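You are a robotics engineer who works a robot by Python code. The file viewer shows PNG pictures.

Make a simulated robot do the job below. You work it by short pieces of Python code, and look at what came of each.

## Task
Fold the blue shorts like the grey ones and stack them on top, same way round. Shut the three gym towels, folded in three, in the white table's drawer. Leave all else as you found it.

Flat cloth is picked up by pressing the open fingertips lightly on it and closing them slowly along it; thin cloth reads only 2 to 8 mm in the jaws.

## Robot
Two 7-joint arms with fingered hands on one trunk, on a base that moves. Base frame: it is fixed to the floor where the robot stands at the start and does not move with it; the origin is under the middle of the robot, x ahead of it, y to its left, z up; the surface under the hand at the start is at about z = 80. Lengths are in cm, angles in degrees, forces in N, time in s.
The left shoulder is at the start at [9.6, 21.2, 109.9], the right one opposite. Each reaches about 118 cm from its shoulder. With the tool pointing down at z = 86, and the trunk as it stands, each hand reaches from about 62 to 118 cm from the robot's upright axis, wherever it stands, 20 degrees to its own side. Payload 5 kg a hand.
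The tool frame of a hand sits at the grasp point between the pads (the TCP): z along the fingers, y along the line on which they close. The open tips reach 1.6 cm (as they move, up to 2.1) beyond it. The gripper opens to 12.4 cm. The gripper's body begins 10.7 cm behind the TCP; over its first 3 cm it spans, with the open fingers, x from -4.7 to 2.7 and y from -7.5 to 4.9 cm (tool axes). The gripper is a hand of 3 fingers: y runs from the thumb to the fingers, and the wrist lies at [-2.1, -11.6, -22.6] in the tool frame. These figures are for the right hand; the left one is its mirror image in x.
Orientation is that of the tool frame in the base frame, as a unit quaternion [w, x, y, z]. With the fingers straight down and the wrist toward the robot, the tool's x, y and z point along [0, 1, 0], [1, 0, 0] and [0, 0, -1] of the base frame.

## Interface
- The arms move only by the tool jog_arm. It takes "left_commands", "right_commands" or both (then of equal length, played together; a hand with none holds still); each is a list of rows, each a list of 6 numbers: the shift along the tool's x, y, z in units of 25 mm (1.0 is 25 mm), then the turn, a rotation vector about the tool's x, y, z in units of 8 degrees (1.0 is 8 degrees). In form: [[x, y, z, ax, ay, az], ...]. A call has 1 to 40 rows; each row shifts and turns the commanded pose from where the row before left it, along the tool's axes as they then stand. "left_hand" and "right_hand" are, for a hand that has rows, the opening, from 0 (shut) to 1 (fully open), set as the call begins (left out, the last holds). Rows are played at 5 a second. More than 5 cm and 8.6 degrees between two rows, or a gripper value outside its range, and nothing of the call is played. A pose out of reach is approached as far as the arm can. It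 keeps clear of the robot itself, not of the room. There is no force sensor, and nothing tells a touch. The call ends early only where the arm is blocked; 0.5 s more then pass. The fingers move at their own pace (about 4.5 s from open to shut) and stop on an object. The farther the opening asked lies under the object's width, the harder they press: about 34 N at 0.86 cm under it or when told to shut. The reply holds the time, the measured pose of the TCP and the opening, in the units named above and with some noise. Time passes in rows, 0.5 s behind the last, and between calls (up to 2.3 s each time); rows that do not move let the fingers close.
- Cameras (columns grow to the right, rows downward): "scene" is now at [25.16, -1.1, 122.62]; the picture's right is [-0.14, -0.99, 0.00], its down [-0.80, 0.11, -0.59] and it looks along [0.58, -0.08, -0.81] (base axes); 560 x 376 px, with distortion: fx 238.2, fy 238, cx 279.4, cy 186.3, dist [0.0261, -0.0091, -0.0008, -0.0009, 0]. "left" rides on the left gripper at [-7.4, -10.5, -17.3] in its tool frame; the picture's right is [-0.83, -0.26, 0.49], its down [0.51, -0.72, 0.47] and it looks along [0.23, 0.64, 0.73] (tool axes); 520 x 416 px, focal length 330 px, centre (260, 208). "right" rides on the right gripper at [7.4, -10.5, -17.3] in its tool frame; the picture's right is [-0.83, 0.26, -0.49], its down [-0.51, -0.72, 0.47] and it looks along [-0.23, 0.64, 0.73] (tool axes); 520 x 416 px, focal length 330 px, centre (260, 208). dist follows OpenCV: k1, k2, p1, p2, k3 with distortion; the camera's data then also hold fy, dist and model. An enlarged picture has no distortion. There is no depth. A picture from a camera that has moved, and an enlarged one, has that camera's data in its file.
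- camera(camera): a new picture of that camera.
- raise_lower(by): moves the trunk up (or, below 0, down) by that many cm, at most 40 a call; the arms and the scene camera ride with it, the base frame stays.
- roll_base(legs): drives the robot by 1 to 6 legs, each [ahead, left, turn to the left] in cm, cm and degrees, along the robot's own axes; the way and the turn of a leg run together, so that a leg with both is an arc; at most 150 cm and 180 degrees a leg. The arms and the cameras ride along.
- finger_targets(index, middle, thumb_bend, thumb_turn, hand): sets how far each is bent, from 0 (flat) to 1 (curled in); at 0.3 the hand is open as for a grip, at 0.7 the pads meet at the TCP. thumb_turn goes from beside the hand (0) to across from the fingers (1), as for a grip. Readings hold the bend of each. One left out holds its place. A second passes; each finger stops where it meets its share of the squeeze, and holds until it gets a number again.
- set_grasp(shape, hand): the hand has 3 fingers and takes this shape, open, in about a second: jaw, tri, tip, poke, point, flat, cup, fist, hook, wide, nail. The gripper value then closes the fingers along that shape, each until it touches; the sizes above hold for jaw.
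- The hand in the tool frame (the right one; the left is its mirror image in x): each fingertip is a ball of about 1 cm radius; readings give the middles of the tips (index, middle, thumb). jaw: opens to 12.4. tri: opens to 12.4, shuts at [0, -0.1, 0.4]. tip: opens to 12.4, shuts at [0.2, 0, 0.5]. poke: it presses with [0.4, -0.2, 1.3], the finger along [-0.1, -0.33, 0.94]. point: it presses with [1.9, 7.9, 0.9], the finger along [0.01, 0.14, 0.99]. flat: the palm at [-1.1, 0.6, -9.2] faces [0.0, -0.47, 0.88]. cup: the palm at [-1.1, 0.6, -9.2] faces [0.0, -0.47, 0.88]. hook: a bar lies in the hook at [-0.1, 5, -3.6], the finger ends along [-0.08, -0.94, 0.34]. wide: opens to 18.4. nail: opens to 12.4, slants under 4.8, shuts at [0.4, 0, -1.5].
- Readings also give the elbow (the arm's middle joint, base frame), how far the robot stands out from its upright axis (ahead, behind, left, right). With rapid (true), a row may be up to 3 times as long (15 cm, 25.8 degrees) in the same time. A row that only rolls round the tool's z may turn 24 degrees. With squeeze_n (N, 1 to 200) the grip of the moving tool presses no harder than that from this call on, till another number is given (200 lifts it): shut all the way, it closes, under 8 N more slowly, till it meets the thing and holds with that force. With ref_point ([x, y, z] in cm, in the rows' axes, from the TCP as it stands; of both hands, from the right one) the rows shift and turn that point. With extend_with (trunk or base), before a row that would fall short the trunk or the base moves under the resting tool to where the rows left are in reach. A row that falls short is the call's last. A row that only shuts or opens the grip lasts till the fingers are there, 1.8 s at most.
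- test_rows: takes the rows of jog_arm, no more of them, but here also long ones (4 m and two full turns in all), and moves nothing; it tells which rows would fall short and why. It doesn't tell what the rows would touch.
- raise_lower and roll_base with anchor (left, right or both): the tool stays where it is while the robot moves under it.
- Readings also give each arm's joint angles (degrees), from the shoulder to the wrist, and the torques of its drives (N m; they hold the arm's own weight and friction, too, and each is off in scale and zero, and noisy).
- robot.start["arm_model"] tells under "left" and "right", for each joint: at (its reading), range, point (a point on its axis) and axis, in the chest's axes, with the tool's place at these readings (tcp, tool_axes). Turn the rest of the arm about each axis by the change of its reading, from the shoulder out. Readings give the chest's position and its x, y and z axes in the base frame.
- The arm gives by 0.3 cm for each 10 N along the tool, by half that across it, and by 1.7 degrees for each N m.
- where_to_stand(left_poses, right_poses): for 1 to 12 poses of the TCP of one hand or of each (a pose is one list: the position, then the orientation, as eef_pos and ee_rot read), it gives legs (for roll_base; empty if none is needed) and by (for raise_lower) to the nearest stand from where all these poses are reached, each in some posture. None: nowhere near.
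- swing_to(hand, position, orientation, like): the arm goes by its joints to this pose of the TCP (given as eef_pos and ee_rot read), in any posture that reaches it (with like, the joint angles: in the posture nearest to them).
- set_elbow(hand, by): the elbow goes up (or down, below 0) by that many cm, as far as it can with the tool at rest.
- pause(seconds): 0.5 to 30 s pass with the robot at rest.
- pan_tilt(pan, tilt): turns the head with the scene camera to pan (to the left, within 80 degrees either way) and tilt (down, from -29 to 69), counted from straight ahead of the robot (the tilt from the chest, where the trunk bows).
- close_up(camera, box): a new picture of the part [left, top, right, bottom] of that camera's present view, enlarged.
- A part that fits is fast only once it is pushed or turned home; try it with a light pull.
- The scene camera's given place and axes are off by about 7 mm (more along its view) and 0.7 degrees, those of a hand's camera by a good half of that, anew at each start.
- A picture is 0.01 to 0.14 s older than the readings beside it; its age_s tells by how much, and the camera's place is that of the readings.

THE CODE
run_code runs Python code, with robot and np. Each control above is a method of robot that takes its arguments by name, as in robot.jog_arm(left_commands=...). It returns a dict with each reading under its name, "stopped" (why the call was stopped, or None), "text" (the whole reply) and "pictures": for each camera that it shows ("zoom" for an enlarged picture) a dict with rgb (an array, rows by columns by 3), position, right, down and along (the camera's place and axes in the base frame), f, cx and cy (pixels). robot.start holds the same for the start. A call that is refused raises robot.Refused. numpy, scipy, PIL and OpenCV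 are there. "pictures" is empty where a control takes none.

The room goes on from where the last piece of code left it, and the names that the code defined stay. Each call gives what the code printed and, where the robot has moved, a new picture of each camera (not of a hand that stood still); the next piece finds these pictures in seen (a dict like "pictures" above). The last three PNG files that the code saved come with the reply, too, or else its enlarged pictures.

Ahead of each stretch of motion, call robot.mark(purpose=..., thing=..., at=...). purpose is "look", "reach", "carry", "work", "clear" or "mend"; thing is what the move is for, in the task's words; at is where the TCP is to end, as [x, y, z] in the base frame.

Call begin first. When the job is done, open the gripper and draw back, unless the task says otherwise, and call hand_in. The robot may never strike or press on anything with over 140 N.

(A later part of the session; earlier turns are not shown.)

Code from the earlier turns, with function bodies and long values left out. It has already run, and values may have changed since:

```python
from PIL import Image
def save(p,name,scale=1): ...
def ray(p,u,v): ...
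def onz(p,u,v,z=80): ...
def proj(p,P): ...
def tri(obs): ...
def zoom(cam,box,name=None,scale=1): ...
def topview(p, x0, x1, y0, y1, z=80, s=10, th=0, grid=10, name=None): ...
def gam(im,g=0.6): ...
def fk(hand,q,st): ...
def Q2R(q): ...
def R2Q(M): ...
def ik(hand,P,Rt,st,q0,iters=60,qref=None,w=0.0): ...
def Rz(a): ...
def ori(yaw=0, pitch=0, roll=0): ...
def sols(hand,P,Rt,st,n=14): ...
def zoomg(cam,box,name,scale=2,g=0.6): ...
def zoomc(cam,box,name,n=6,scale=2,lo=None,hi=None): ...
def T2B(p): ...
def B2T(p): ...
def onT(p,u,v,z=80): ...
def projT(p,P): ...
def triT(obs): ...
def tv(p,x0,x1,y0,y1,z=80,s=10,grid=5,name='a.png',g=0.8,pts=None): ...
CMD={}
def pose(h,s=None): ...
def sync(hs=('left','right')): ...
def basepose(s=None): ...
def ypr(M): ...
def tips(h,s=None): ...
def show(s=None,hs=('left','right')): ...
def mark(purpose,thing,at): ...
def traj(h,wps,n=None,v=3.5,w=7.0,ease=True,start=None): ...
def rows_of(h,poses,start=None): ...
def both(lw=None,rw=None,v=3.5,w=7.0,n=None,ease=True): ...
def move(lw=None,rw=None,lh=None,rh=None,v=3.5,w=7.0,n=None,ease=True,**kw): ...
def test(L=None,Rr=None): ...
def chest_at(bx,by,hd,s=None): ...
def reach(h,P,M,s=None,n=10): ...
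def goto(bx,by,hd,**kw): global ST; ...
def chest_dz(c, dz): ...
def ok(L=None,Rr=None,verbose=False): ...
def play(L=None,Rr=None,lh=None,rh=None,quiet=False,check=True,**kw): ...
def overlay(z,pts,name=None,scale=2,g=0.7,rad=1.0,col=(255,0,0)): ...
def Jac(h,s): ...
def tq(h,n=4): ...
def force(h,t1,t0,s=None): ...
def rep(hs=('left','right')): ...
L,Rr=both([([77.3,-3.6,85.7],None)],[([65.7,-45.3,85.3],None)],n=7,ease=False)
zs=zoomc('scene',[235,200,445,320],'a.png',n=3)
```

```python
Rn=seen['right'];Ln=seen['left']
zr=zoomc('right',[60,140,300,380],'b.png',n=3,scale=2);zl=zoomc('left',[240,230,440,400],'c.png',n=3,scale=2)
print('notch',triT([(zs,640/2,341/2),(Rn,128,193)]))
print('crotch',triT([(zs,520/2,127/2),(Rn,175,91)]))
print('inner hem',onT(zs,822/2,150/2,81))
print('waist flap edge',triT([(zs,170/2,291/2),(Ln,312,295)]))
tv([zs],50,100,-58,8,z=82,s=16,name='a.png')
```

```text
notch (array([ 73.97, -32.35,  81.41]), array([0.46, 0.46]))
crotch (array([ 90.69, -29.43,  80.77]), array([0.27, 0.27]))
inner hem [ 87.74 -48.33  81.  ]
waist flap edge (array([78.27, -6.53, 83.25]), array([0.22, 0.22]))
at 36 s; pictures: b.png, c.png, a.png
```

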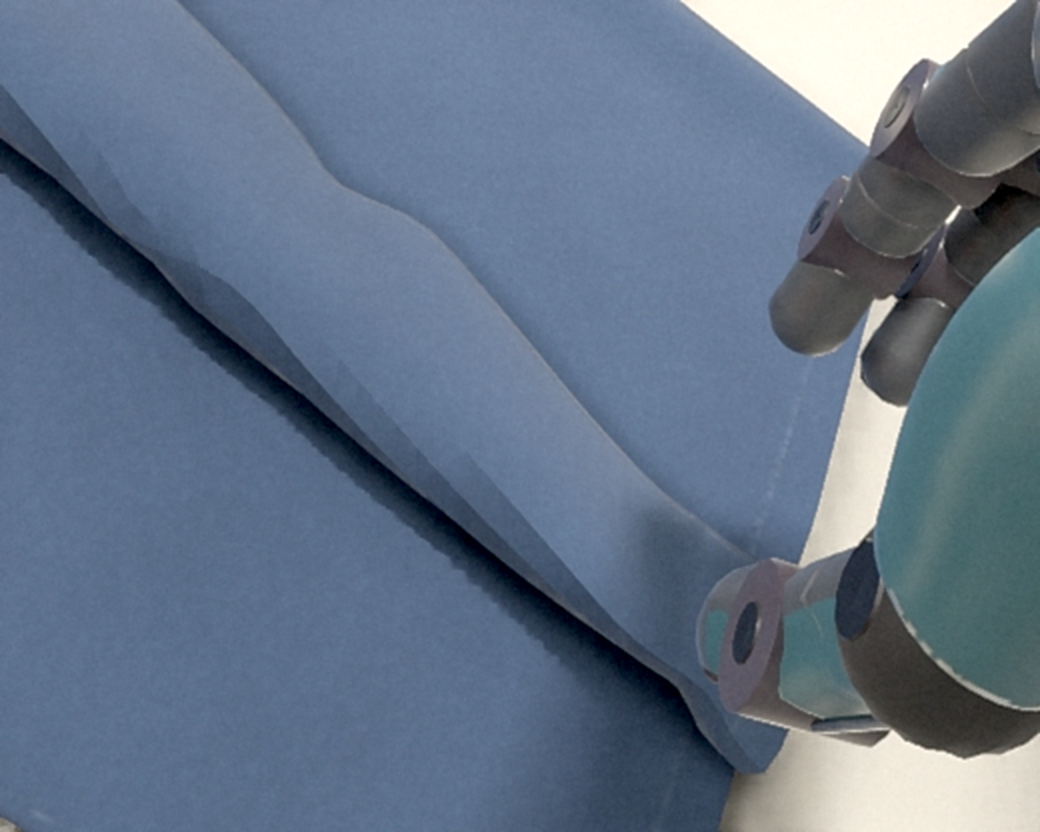

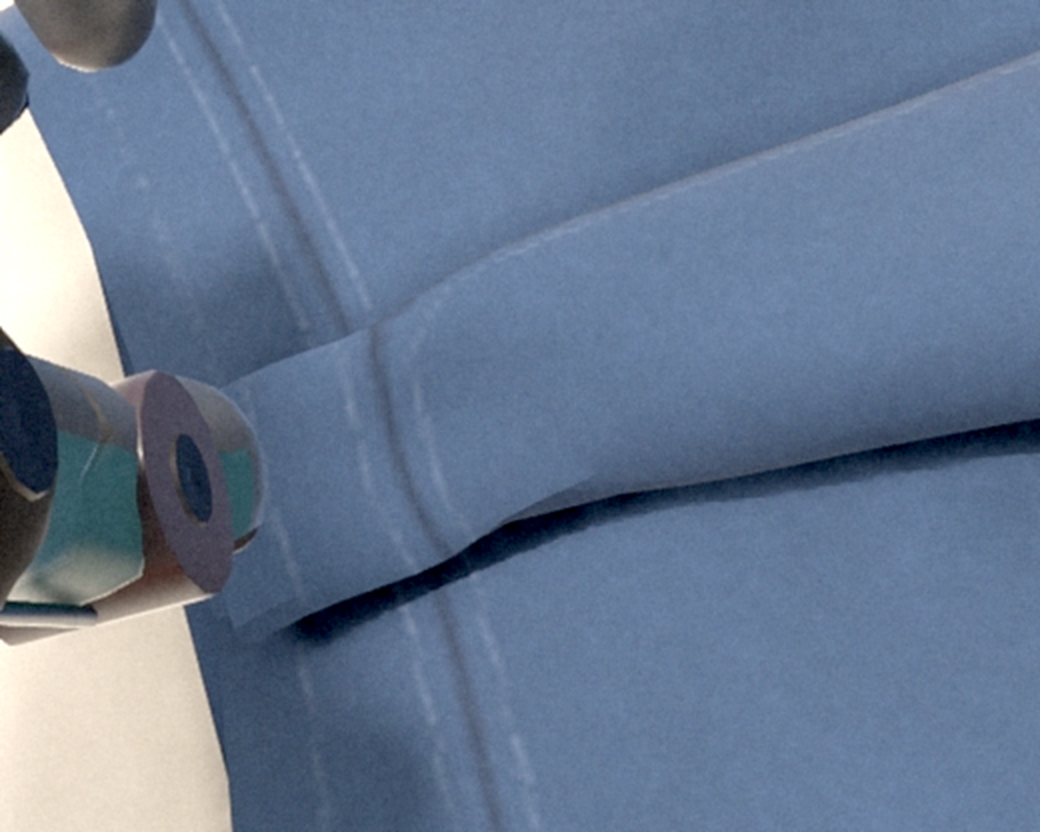

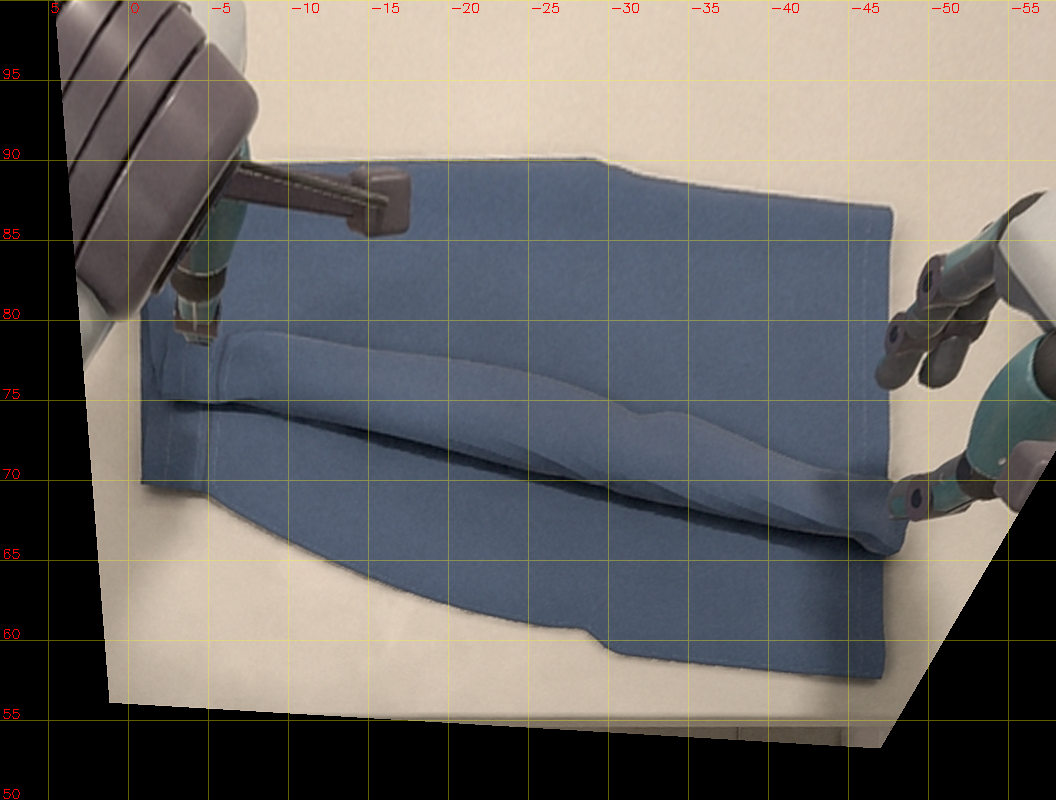

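```python
def tcp_for(tip,M,off):  # TCP so that tool point 'off' sits at tip
    return np.array(tip,float)-M@np.array(off,float)
for pl,pr in ((-10,-14),(-6,-10)):
    Ml=ori(-22,pl);Mr=ori(-5,pr);fo=[0,3.4,0.55]
    lw=[(tcp_for([81.5,-13,85.5],Ml,fo),Ml),(tcp_for([80.5,-13,82.1],Ml,fo),Ml)]
    rw=[(tcp_for([76.5,-37,85.5],Mr,fo),Mr),(tcp_for([75.5,-37,81.8],Mr,fo),Mr)]
    lw2=[(tcp_for([64,-10,82.1],Ml,fo),Ml)];rw2=[(tcp_for([58.5,-36,81.8],Mr,fo),Mr)]
    print(ok(*both(lw+lw2,rw+rw2),verbose=True))
```

```text
right hand would fall short: row 10, 11 (row 10: joint 4 at its end (1 is at the shoulder); short by 2.4 cm and 0.0 degrees; the last pose is in reach with the trunk moved by 5.0 cm; with extend_with the robot looks for a place from which the rows are in reach)
False
right hand would fall short: row 10, 11 (row 10: joint 4 at its end (1 is at the shoulder); short by 3.6 cm and 0.0 degrees; the last pose is in reach with the trunk moved by 5.0 cm; with extend_with the robot looks for a place from which the rows are in reach)
False
at 36 s; pictures: scene
```

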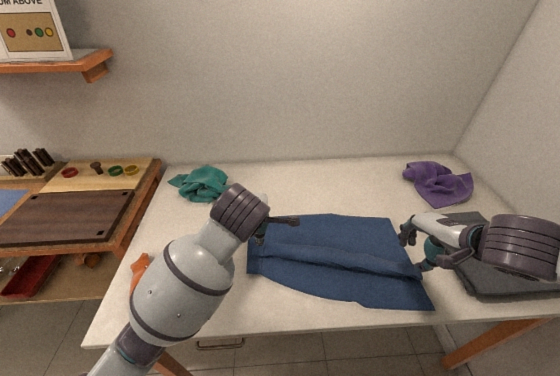

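```python
mark('mend','blue shorts',[55,-36,83])
ST=robot.raise_lower(by=8,anchor='both');sync();show()
Ml=ori(-22,-10);Mr=ori(-5,-13)
lw=[(tcp_for([81.5,-13,85.5],Ml,fo),Ml),(tcp_for([80.5,-13,82.15],Ml,fo),Ml)]
rw=[(tcp_for([76.5,-37,85.5],Mr,fo),Mr),(tcp_for([75.8,-37,81.85],Mr,fo),Mr)]
assert ok(*both(lw+lw2,rw+rw2))
move(lw,rw,v=2.5)
print(tips('left'),tips('right'))
move([(tcp_for([71.5,-11.3,82.15],Ml,fo),Ml)],[(tcp_for([66.5,-36.5,81.85],Mr,fo),Mr)],v=1.6)
zs=zoomc('scene',[225,200,445,340],'a.png',n=2)
```

```text
t 38.0 stopped None base [15.99 -9.25  8.6 ] chest [ 15.59  -9.26 136.84]
  left [77.97 -4.96 89.86] ypr [-0.   2.7  0. ] gap 4.87 err [0. 0. 0.] elbow [36. 27. 96.] q [ 38  17 -48 110   6 -86  43]
  right [ 66.95 -43.44  89.91] ypr [-0.   2.9 -0.1] gap 4.72 err [0. 0. 0.] elbow [ 32. -76. 135.] q [-55  92  26 132  14 -49  88]
t 39.9 stopped None base [15.98 -9.26  8.6 ] chest [ 15.54  -9.26 136.88]
  left [ 77.57 -11.81  83.41] ypr [-22.1  -9.7  -0. ] gap 4.87 err [ 0.09 -0.03  0.13] elbow [40. 23. 98.] q [ 43  12 -52  96  23 -82  24]
  right [ 72.67 -36.74  83.2 ] ypr [ -5. -13.  -0.] gap 4.72 err [ 0.05 -0.02  0.05] elbow [ 55. -63. 143.] q [-61 126  22 117  35 -40 108]
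[[ 80.31 -13.78  82.38]
 [ 81.27 -11.59  82.3 ]
 [ 74.3  -10.49  83.7 ]] [[ 75.8  -36.08  81.93]
 [ 75.7  -38.52  82.04]
 [ 69.37 -36.38  83.62]]
t 41.8 stopped None base [15.99 -9.25  8.6 ] chest [ 15.43  -9.29 137.  ]
  left [ 68.58 -10.16  83.34] ypr [-22.   -9.5  -0. ] gap 4.87 err [ 0.09 -0.07  0.06] elbow [34. 27. 96.] q [ 36  18 -53 110  20 -85  28]
  right [ 63.45 -36.23  83.25] ypr [ -5.  -12.8  -0. ] gap 4.72 err [ 0.13 -0.01  0.1 ] elbow [ 52. -66. 142.] q [-61 122  19 128  24 -48 115]
at 42 s; pictures: scene, right, left, a.png
```

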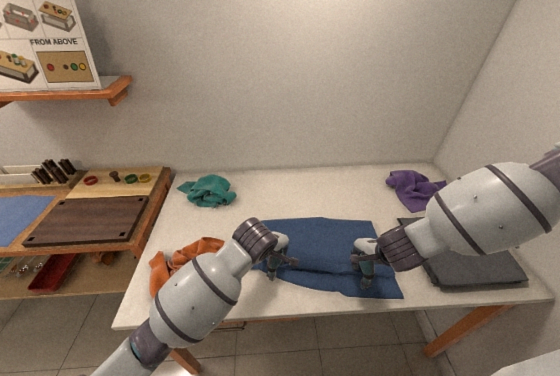

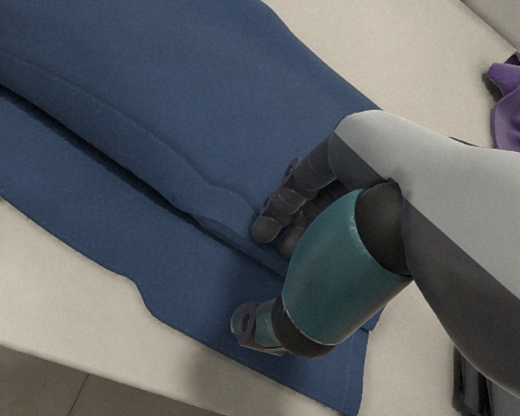

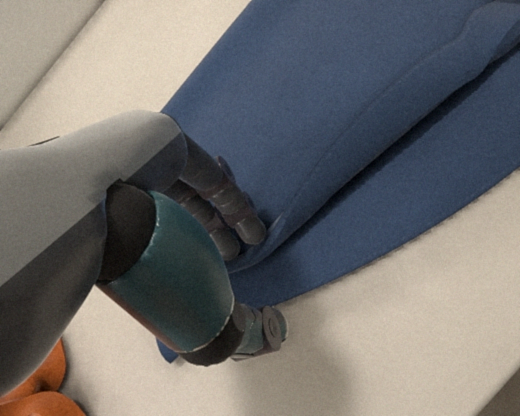

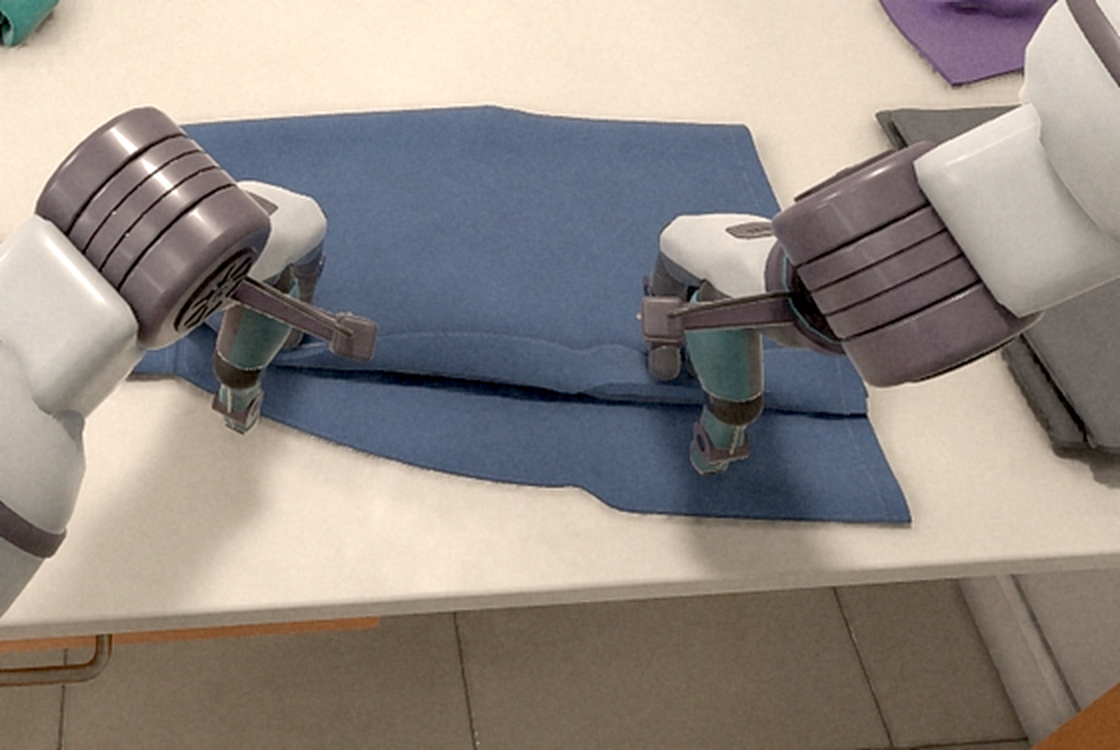

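```python
move([(tcp_for([63.5,-9.8,82.15],Ml,fo),Ml),(tcp_for([62.5,-9.5,86],Ml,fo),Ml)],[(tcp_for([58.5,-36,81.85],Mr,fo),Mr),(tcp_for([58,-36,86],Mr,fo),Mr)],v=1.6)
zs=zoomc('scene',[225,200,445,340],'a.png',n=2)
```

```text
t 44.0 stopped None base [15.99 -9.25  8.6 ] chest [ 15.57  -9.26 136.87]
  left [59.52 -8.31 87.23] ypr [-21.9  -9.6  -0.1] gap 4.75 err [ 0.03 -0.03  0.1 ] elbow [30. 31. 95.] q [ 32  23 -54 125  18 -92  33]
  right [ 54.86 -35.69  87.35] ypr [ -5.  -12.8  -0. ] gap 4.87 err [0.04 0.03 0.05] elbow [ 49. -68. 144.] q [-53 118  10 141  18 -56 119]
at 44 s; pictures: scene, right, left, a.png
```

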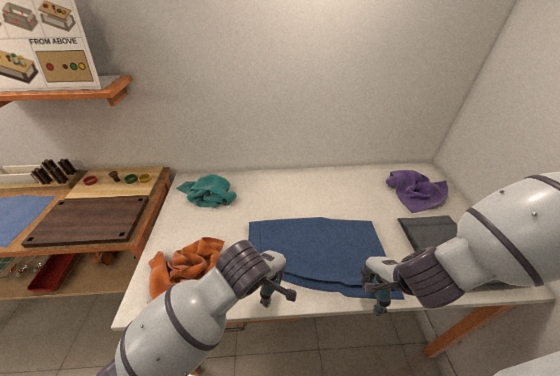

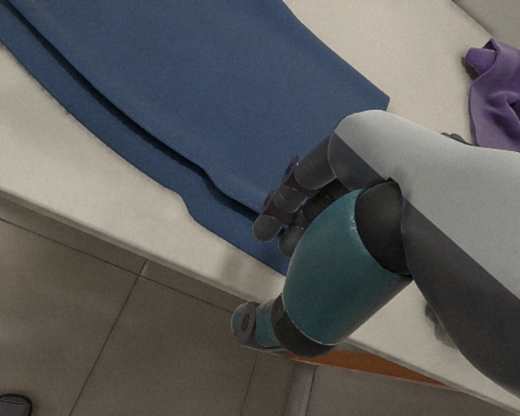

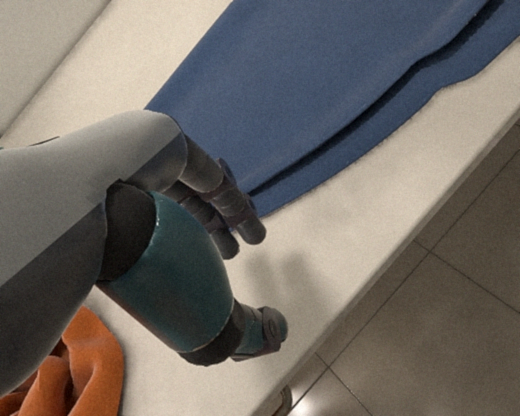

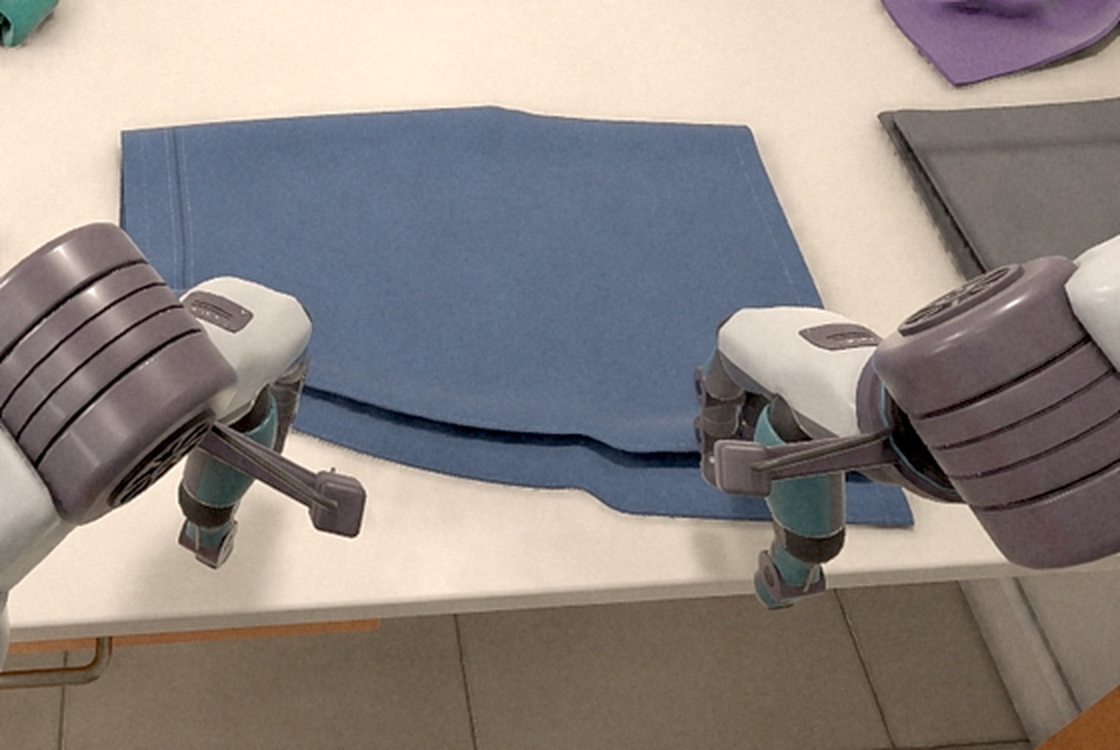

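```python
Rn=seen['right'];Ln=seen['left']
print('top notch',triT([(zs,588/2,434/2),(Rn,202,167),(Ln,418,62)]))
print('low notch',triT([(zs,585/2,489/2),(Rn,179,193),(Ln,440,89)]))
print('crotch',onT(zs,495/2,106/2,81),'waist far',onT(zs,121/2,130/2,81),'inner hem',onT(zs,748/2,126/2,81))
tv([zs],50,100,-58,8,z=81,s=16,name='a.png')
tv([Rn],50,100,-58,8,z=80.6,s=16,name='b.png')
```

```text
top notch (array([ 63.7 , -29.77,  81.46]), array([0.43, 0.56, 0.17]))
low notch (array([ 61.02, -29.01,  80.33]), array([0.39, 0.52, 0.29]))
crotch [ 90.83 -29.52  81.  ] waist far [90.14 -0.62 81.  ] inner hem [ 87.71 -48.44  81.  ]
at 44 s; pictures: a.png, b.png
```

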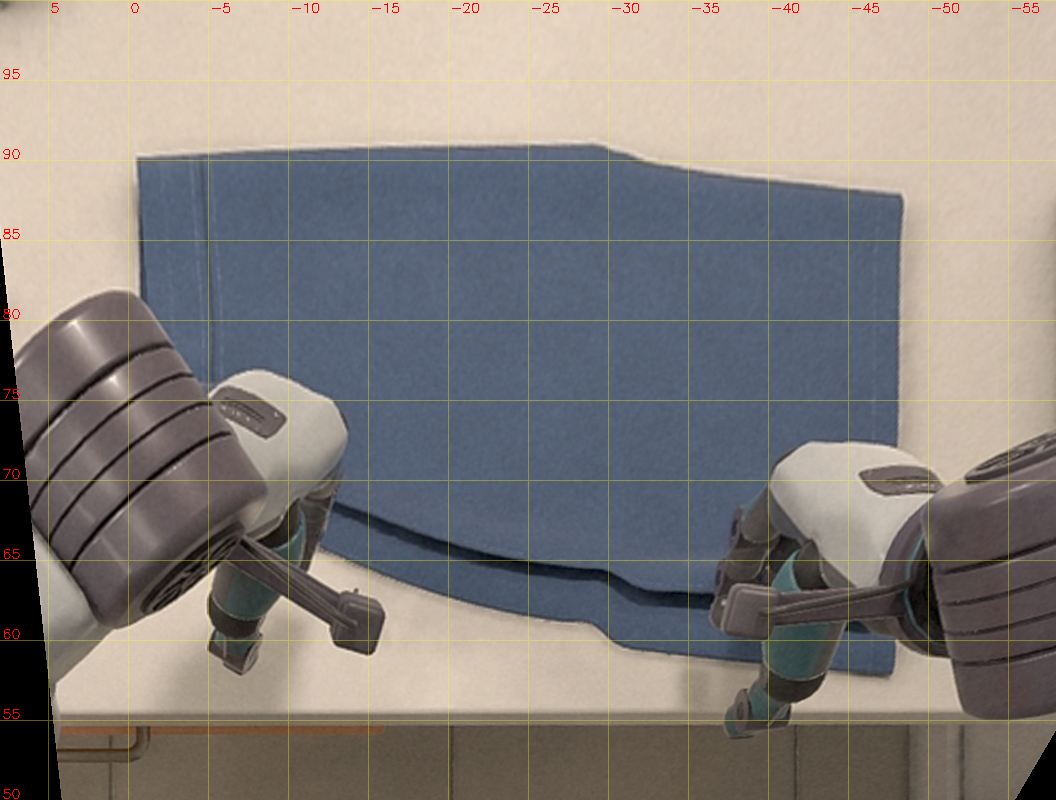

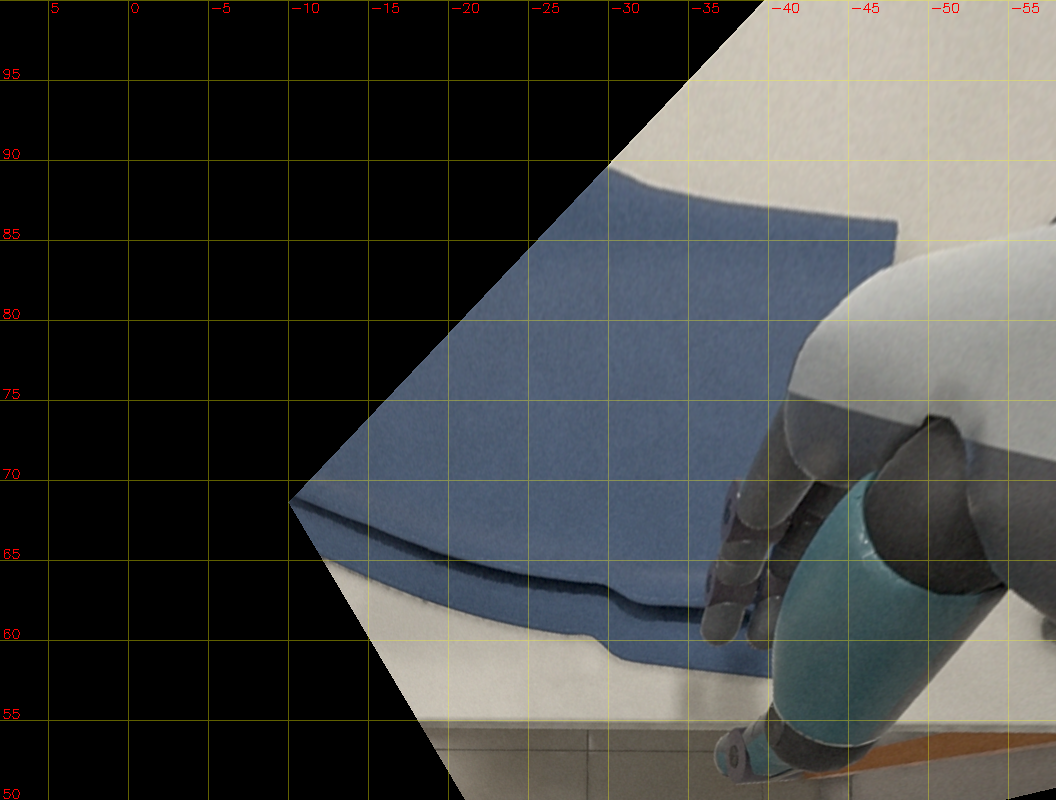

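```python
mark('mend','blue shorts',[60,-37,82.5])
move([(tcp_for([69.5,-12.7,85],Ml,fo),Ml),(tcp_for([72,-13,82.3],Ml,fo),Ml)],[(tcp_for([64.5,-37,85],Mr,fo),Mr),(tcp_for([67,-37.5,82.0],Mr,fo),Mr)],v=2.5,quiet=True)
t0={h:np.array(ST[h+'_joint torques']) for h in ('left','right')}
def press(hs=('left','right'),step=0.3,lim=1.6,thr=0.17,verbose=True):
    # lower each hand in small steps until it lags its aim
    done={h:False for h in hs};e0={h:pose(h)[0][2]-CMD[h][0][2] for h in hs};tot=0
    while not all(done.values()) and tot<lim-1e-6:
        w={h:(None if done.get(h,True) else [(CMD[h][0]-[0,0,step],CMD[h][1])]) for h in ('left','right')}
        play(w['left'],w['right'],quiet=True,check=False);tot+=step
        for h in hs:
            e=pose(h)[0][2]-CMD[h][0][2]-min(max(e0[h],0),0.1)
            if verbose and not done[h]: print(h,'cmd z',round(CMD[h][0][2],2),'lag',round(e,2),'F',force(h,ST[h+'_joint torques'],t0[h]).round(1))
            if e>thr: done[h]=True
    return done
move([(tcp_for([72,-13,81.75],Ml,fo),Ml)],[(tcp_for([67,-37.5,81.4],Mr,fo),Mr)],n=2,quiet=True);rep()
print(press(step=0.2,lim=0.8,thr=0.12));print(tips('left'),tips('right'))
```

```text
left [ 68.98 -11.78  82.88] err [ 0.08 -0.08  0.17] [-21.99  -9.71  -0.03] F [-0.8  0.6  1.5] [34.37, -5.65, 10.1, 9.46, -0.02, 1.75, 0.38] [[-0.8, 3.26, 0.52], [1.6, 3.48, 0.53], [0.0, -3.53, 0.31]] 4.75
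right [ 63.82 -37.22  82.7 ] err [ 0.09 -0.    0.08] [ -4.96 -12.84  -0.01] F [-1.6  0.2  3. ] [25.6, 7.91, 8.79, 2.21, -0.36, -0.46, -0.23] [[1.01, 3.32, 0.4], [-1.51, 3.35, 0.42], [0.07, -3.33, 0.34]] 4.87
left cmd z 82.68 lag 0.08 F [ 0.2 -0.3  1.9]
right cmd z 82.5 lag -0.01 F [-0.4 -0.1  3.5]
left cmd z 82.48 lag 0.18 F [ 1.1 -0.1  3.2]
right cmd z 82.3 lag 0.03 F [ 1.7  1.1 -2.3]
right cmd z 82.1 lag 0.16 F [1.6 0.8 5.3]
{'left': True, 'right': True}
[[ 71.67 -13.82  81.66]
 [ 72.64 -11.55  81.79]
 [ 65.8  -10.52  83.03]] [[ 67.02 -36.59  81.22]
 [ 66.92 -38.95  81.2 ]
 [ 60.59 -36.8   82.74]]
at 48 s; pictures: scene, right, left
```

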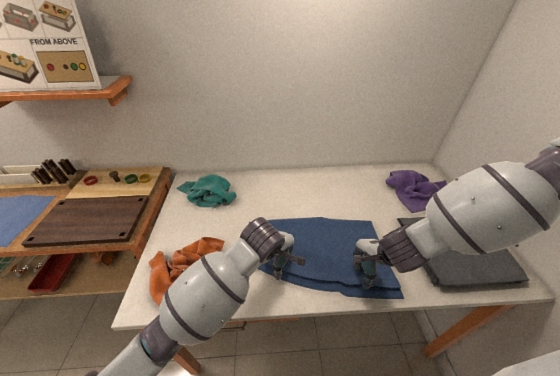

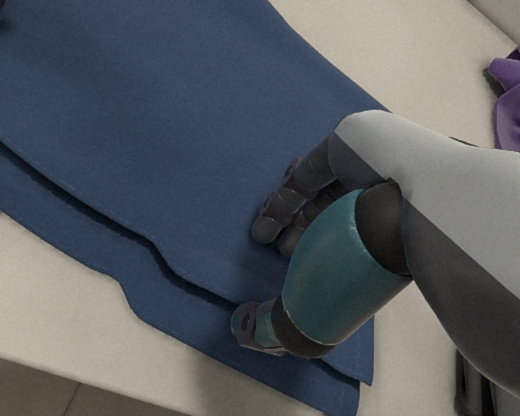

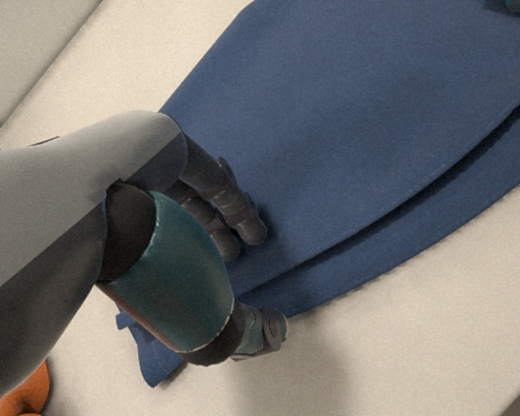

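```python
show()
move([(CMD['left'][0]+[-2.5,0.2,0.05],None)],[(CMD['right'][0]+[-2.7,0.3,0.03],None)],n=5)
Rn=robot.camera(camera='right')['pictures']['right'];Ln=robot.camera(camera='left')['pictures']['left']
o1=tv([Ln],52,94,-35,5,z=80.8,s=14,name=None);o2=tv([Rn],52,94,-55,-15,z=80.6,s=14,name=None)
Image.fromarray(np.hstack([o1,o2])).save('c.png')
```

```text
t 48.3 stopped None base [15.99 -9.25  8.6 ] chest [ 15.4   -9.25 136.93]
  left [ 69.07 -11.85  82.76] ypr [-22.   -9.4   0. ] gap 4.74 err [ 0.09 -0.06  0.28] elbow [35. 26. 95.] q [ 37  16 -54 108  19 -85  28]
  right [ 63.89 -37.16  82.34] ypr [ -5.  -12.7  -0. ] gap 4.72 err [0.07 0.06 0.24] elbow [ 53. -65. 142.] q [-60 123  16 126  22 -46 118]
t 49.6 stopped None base [15.98 -9.26  8.6 ] chest [ 15.51  -9.28 136.89]
  left [ 66.58 -11.74  82.73] ypr [-22.   -9.3  -0.1] gap 4.91 err [ 0.1  -0.15  0.2 ] elbow [34. 27. 95.] q [ 35  18 -55 112  18 -85  30]
  right [ 61.26 -36.84  82.4 ] ypr [ -5.  -12.6   0.1] gap 4.67 err [0.14 0.08 0.27] elbow [ 52. -66. 142.] q [-61 122  16 129  19 -49 120]
at 50 s; pictures: scene, right, left, c.png
```

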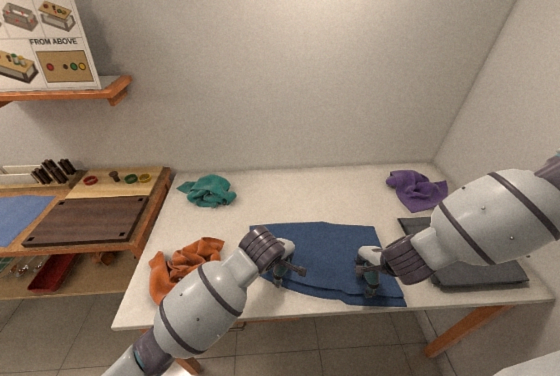

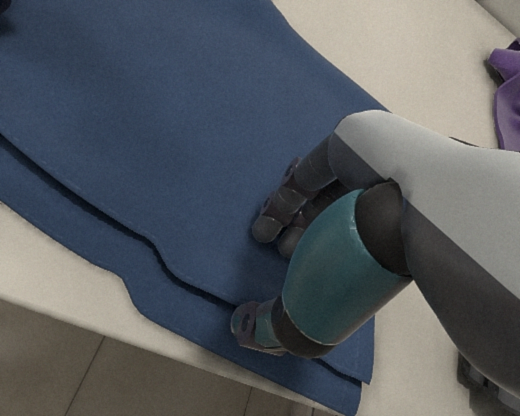

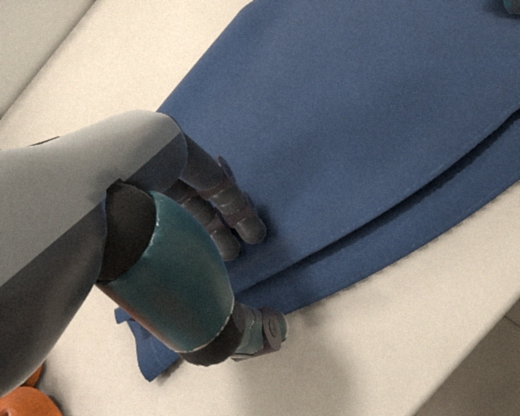

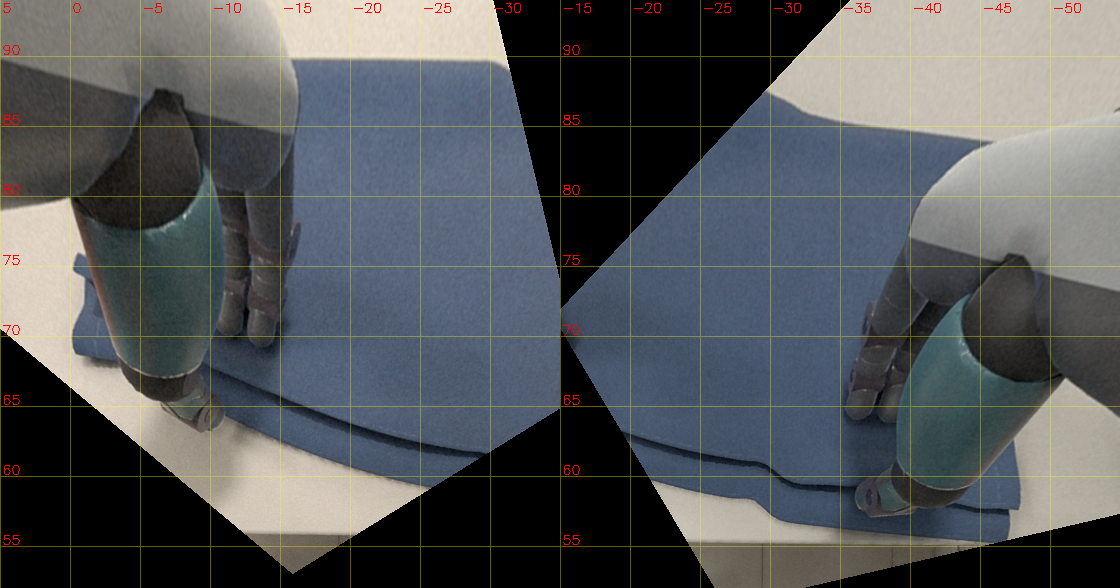

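```python
mark('reach','blue shorts',[74,6,95])
move([(CMD['left'][0]+[0,0.5,4],None),([74,6,95],ori(-35,0))],[(CMD['right'][0]+[0,0,4],None),([66,-42,95],ori(-5,0))],v=3)
zs=zoomc('scene',[225,200,425,330],'a.png',n=2)
```

```text
t 52.3 stopped None base [15.99 -9.25  8.6 ] chest [ 15.45  -9.3  136.97]
  left [73.94  5.99 95.06] ypr [-34.9   0.1  -0.2] gap 4.77 err [-0.06 -0.01  0.06] elbow [ 33.  41. 103.] q [ 40  35 -39 116  45 -75   7]
  right [ 66.08 -41.96  95.12] ypr [-4.9  0.2  0.2] gap 4.65 err [0.08 0.04 0.12] elbow [ 40. -72. 148.] q [-27 112  -5 137  18 -50 110]
at 52 s; pictures: scene, right, left, a.png
```

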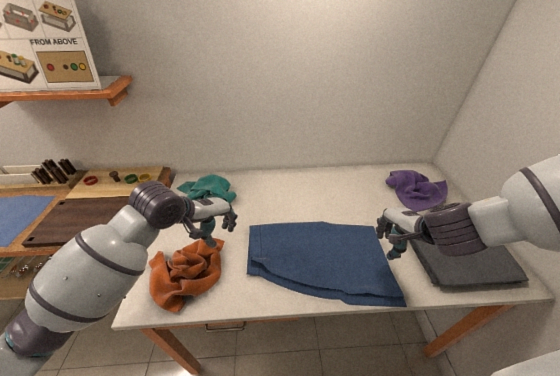

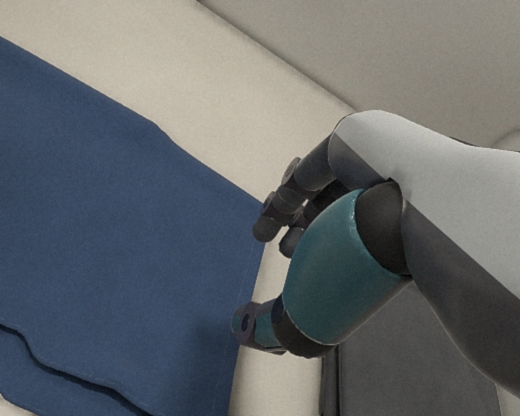

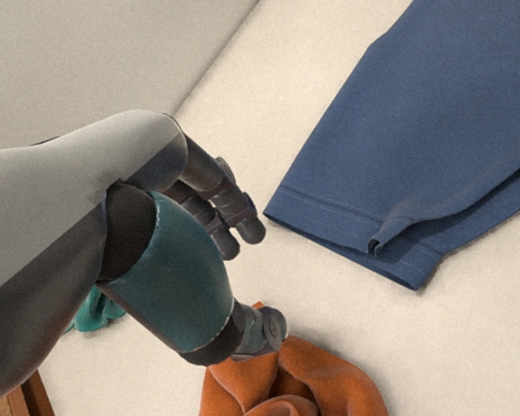

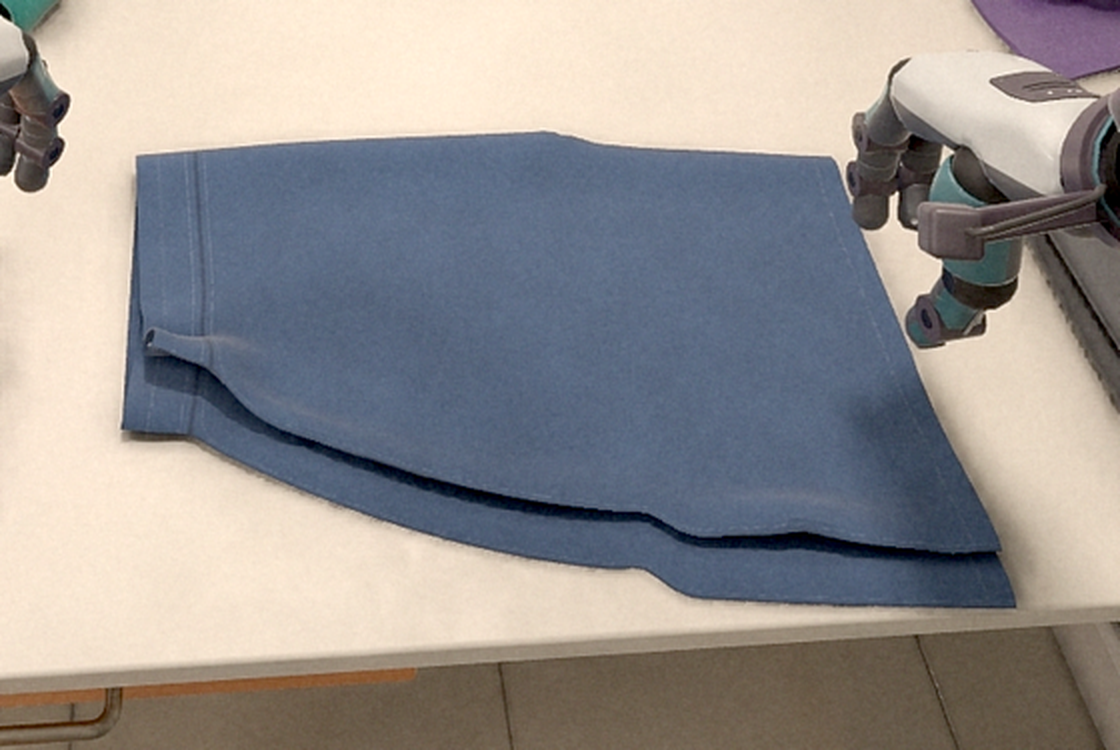

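```python
Ln=seen['left'];Rn=seen['right']
zl=zoomc('left',[340,195,450,300],'b.png',n=3);zs2=zoomc('scene',[240,245,290,285],'c.png',n=3)
tv([zs],50,95,-55,5,z=80.8,s=18,name='a.png')
print(triT([(zs,150/2,330/2),(Ln,371,240)]),triT([(zs,146/2,355/2),(Ln,376,256)]))
```

```text
(array([73.22, -2.56, 83.57]), array([0.22, 0.22])) (array([73.25, -2.09, 80.71]), array([0.17, 0.17]))
at 52 s; pictures: b.png, c.png, a.png
```

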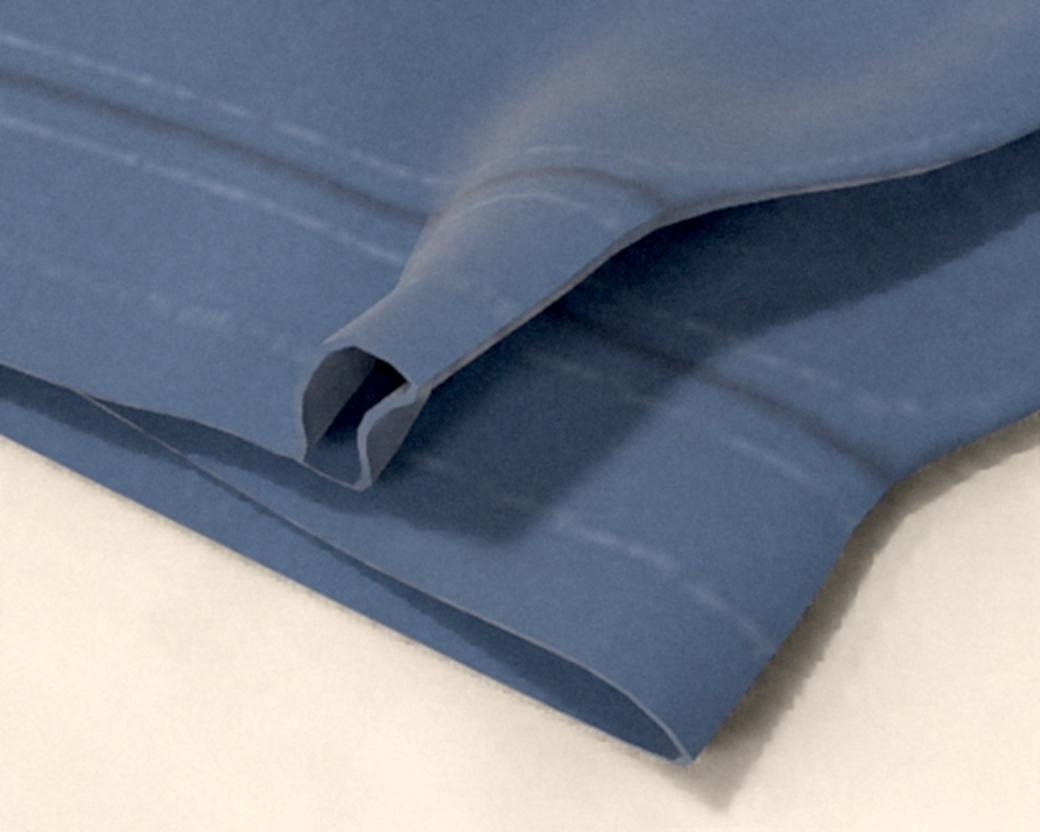

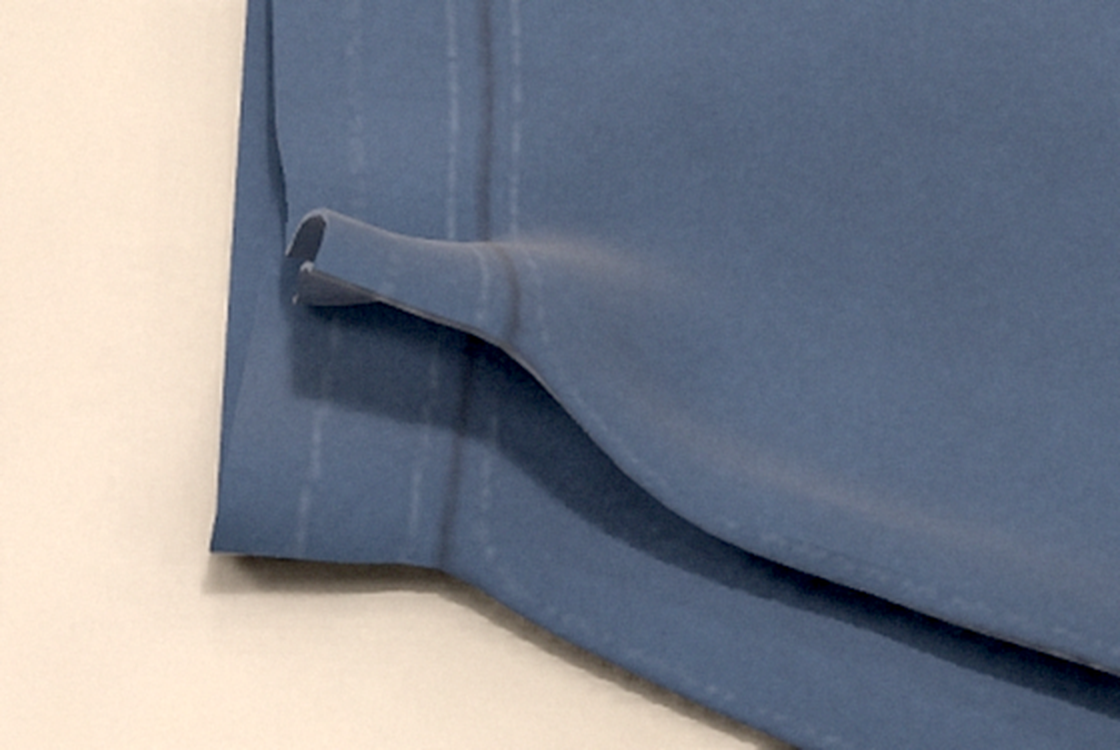

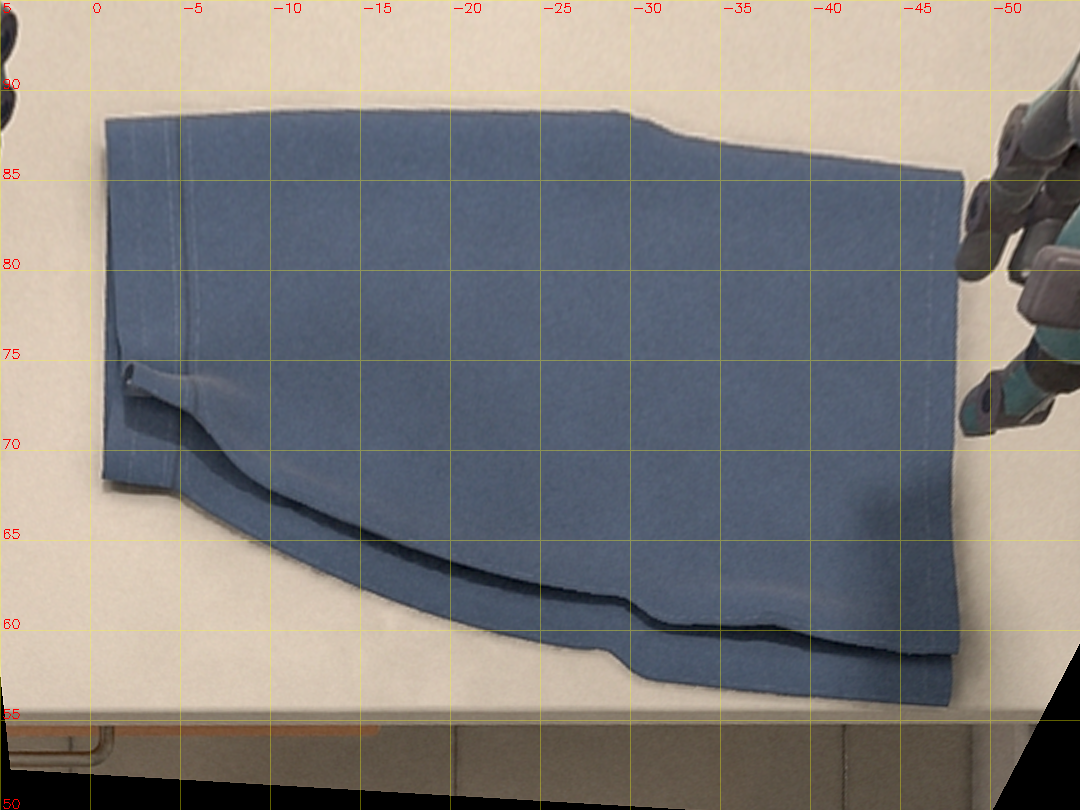

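```python
zr=zoomc('right',[0,310,170,416],'b.png',n=3);zs3=zoomc('scene',[335,280,410,315],'c.png',n=3)
```

```text
at 52 s; pictures: b.png, c.png
```

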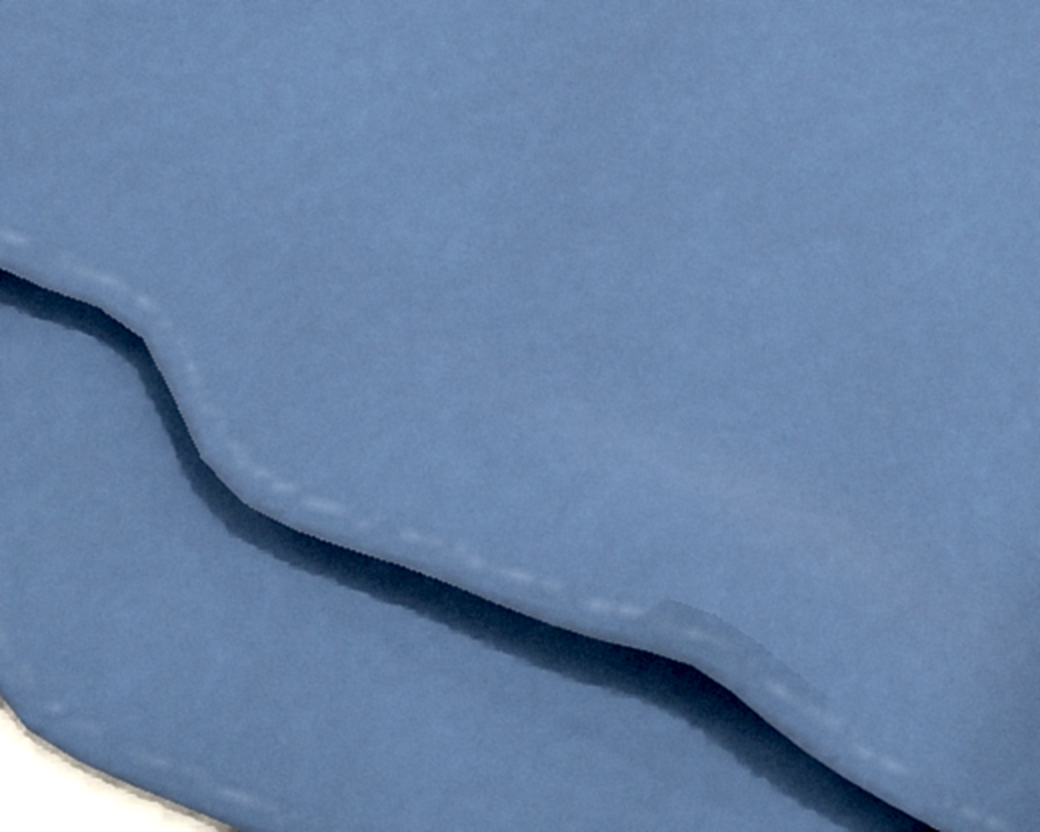

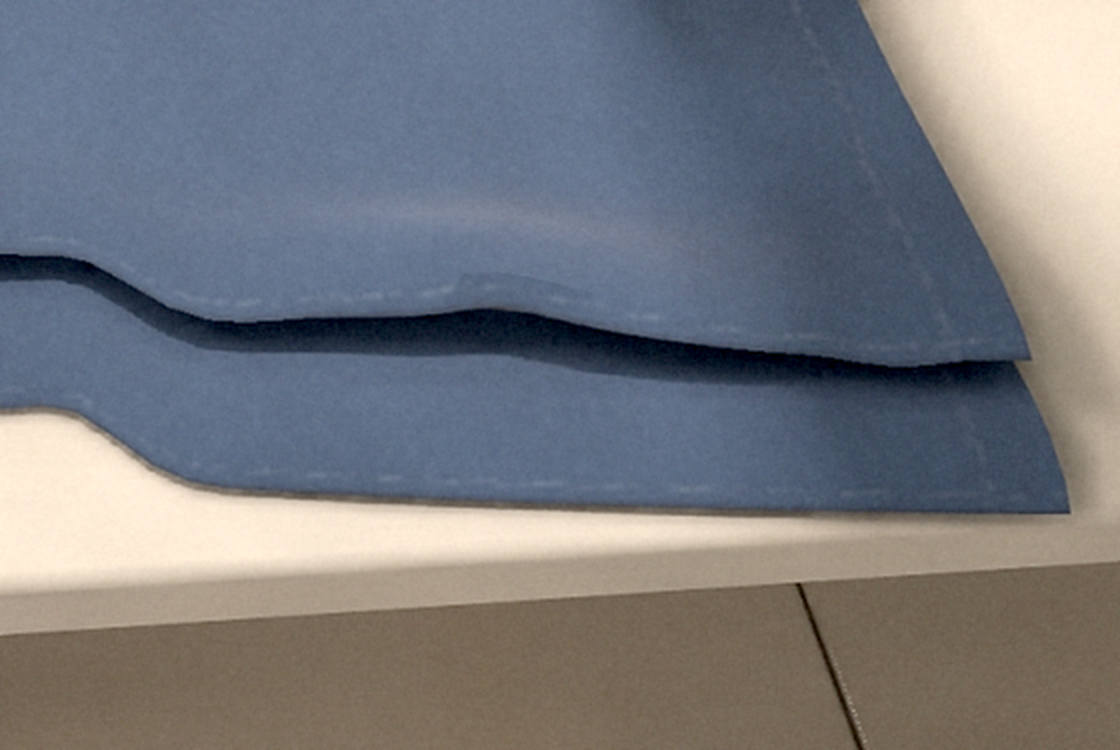

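```python
print('peak',triT([(zs3,490/2,308/2),(zr,690/2,663/2)]))
print('top notch',triT([(zs3,200/2,320/2),(zr,222/2,483/2)]))
print('low notch',triT([(zs3,195/2,486/2),(zr,28/2,730/2)]))
for pr in (0,20,40):
    print(pr,reach('right',[60,-38,83],ori(0,pr)),reach('right',[57,-38,83],ori(0,pr)))
```

```text
peak (array([ 59.34, -37.16,  82.66]), array([0.18, 0.18]))
top notch (array([ 59.75, -31.48,  82.04]), array([0.08, 0.08]))
low notch (array([ 57.09, -30.91,  80.78]), array([0.1, 0.1]))
0 (9, array([  6., -44.,  93.]), array([ 37., -75., 131.]), array([ -1.,  76., -33., 134.,   7., -58.,  81.])) (10, array([  6., -27.,  91.]), array([ 63.,  -9., 131.]), array([  1.,  80., -41., 136.,   2., -59.,  88.]))
20 (10, array([  2., -21.,  93.]), array([ 40., -73., 129.]), array([ -3.,  76., -45., 133., -31., -60., 104.])) (10, array([ -5., -32.,  96.]), array([ 38., -74., 129.]), array([ 32.,  81., -87., 135., -36., -67., 114.]))
40 (10, array([ -6., -30.,  97.]), array([ 41., -71., 124.]), array([ 22.,  75., -82., 127., -60., -77., 123.])) (9, array([ -8., -27.,  98.]), array([ 40., -72., 123.]), array([-29.,  61., -25., 128., -69., -58., 114.]))
at 52 s; pictures: none, as the robot has not moved
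```

```python
Ml=ori(-12,12);Mr=ori(5,33);th=[0,-3.4,0.32]
mark('mend','blue shorts',tcp_for([59.6,-37.2,81.2],Mr,th))
lw=[([73.6,-2,89],Ml),([73.6,-3.5,85.5],Ml),([73.6,-3.5,83.7],Ml)]
rw=[(tcp_for([56.5,-37.6,86],Mr,th),Mr),(tcp_for([56.8,-37.5,81.7],Mr,th),Mr),(tcp_for([58,-37.3,81.35],Mr,th),Mr)]
move(lw,rw,v=2.5)
print(tips('left'),tips('right'))
zl=zoomc('left',[190,200,340,380],'a.png',n=2,scale=1.5);zr=zoomc('right',[170,210,340,390],'b.png',n=2,scale=1.5)
zs=zoomc('scene',[345,255,425,320],'c.png',n=2)
```

```text
t 55.8 stopped None base [15.99 -9.25  8.6 ] chest [ 15.52  -9.29 136.93]
  left [73.74 -3.63 83.76] ypr [-12.2  12.4   0.1] gap 4.79 err [ 0.14 -0.13  0.06] elbow [26. 30. 94.] q [ 25  22 -44 114   2 -64  32]
  right [ 60.81 -37.05  83.59] ypr [ 5.  33.2 -0.3] gap 4.64 err [0.14 0.02 0.12] elbow [  7. -68. 111.] q [-32  48  -7 130 -48 -36  88]
[[76.83 -5.19 83.98]
 [77.33 -2.76 84.04]
 [70.44 -2.91 82.7 ]] [[ 63.69 -36.03  85.02]
 [ 63.92 -38.41  84.95]
 [ 58.21 -37.21  81.48]]
at 56 s; pictures: scene, right, left, a.png, b.png, c.png
```

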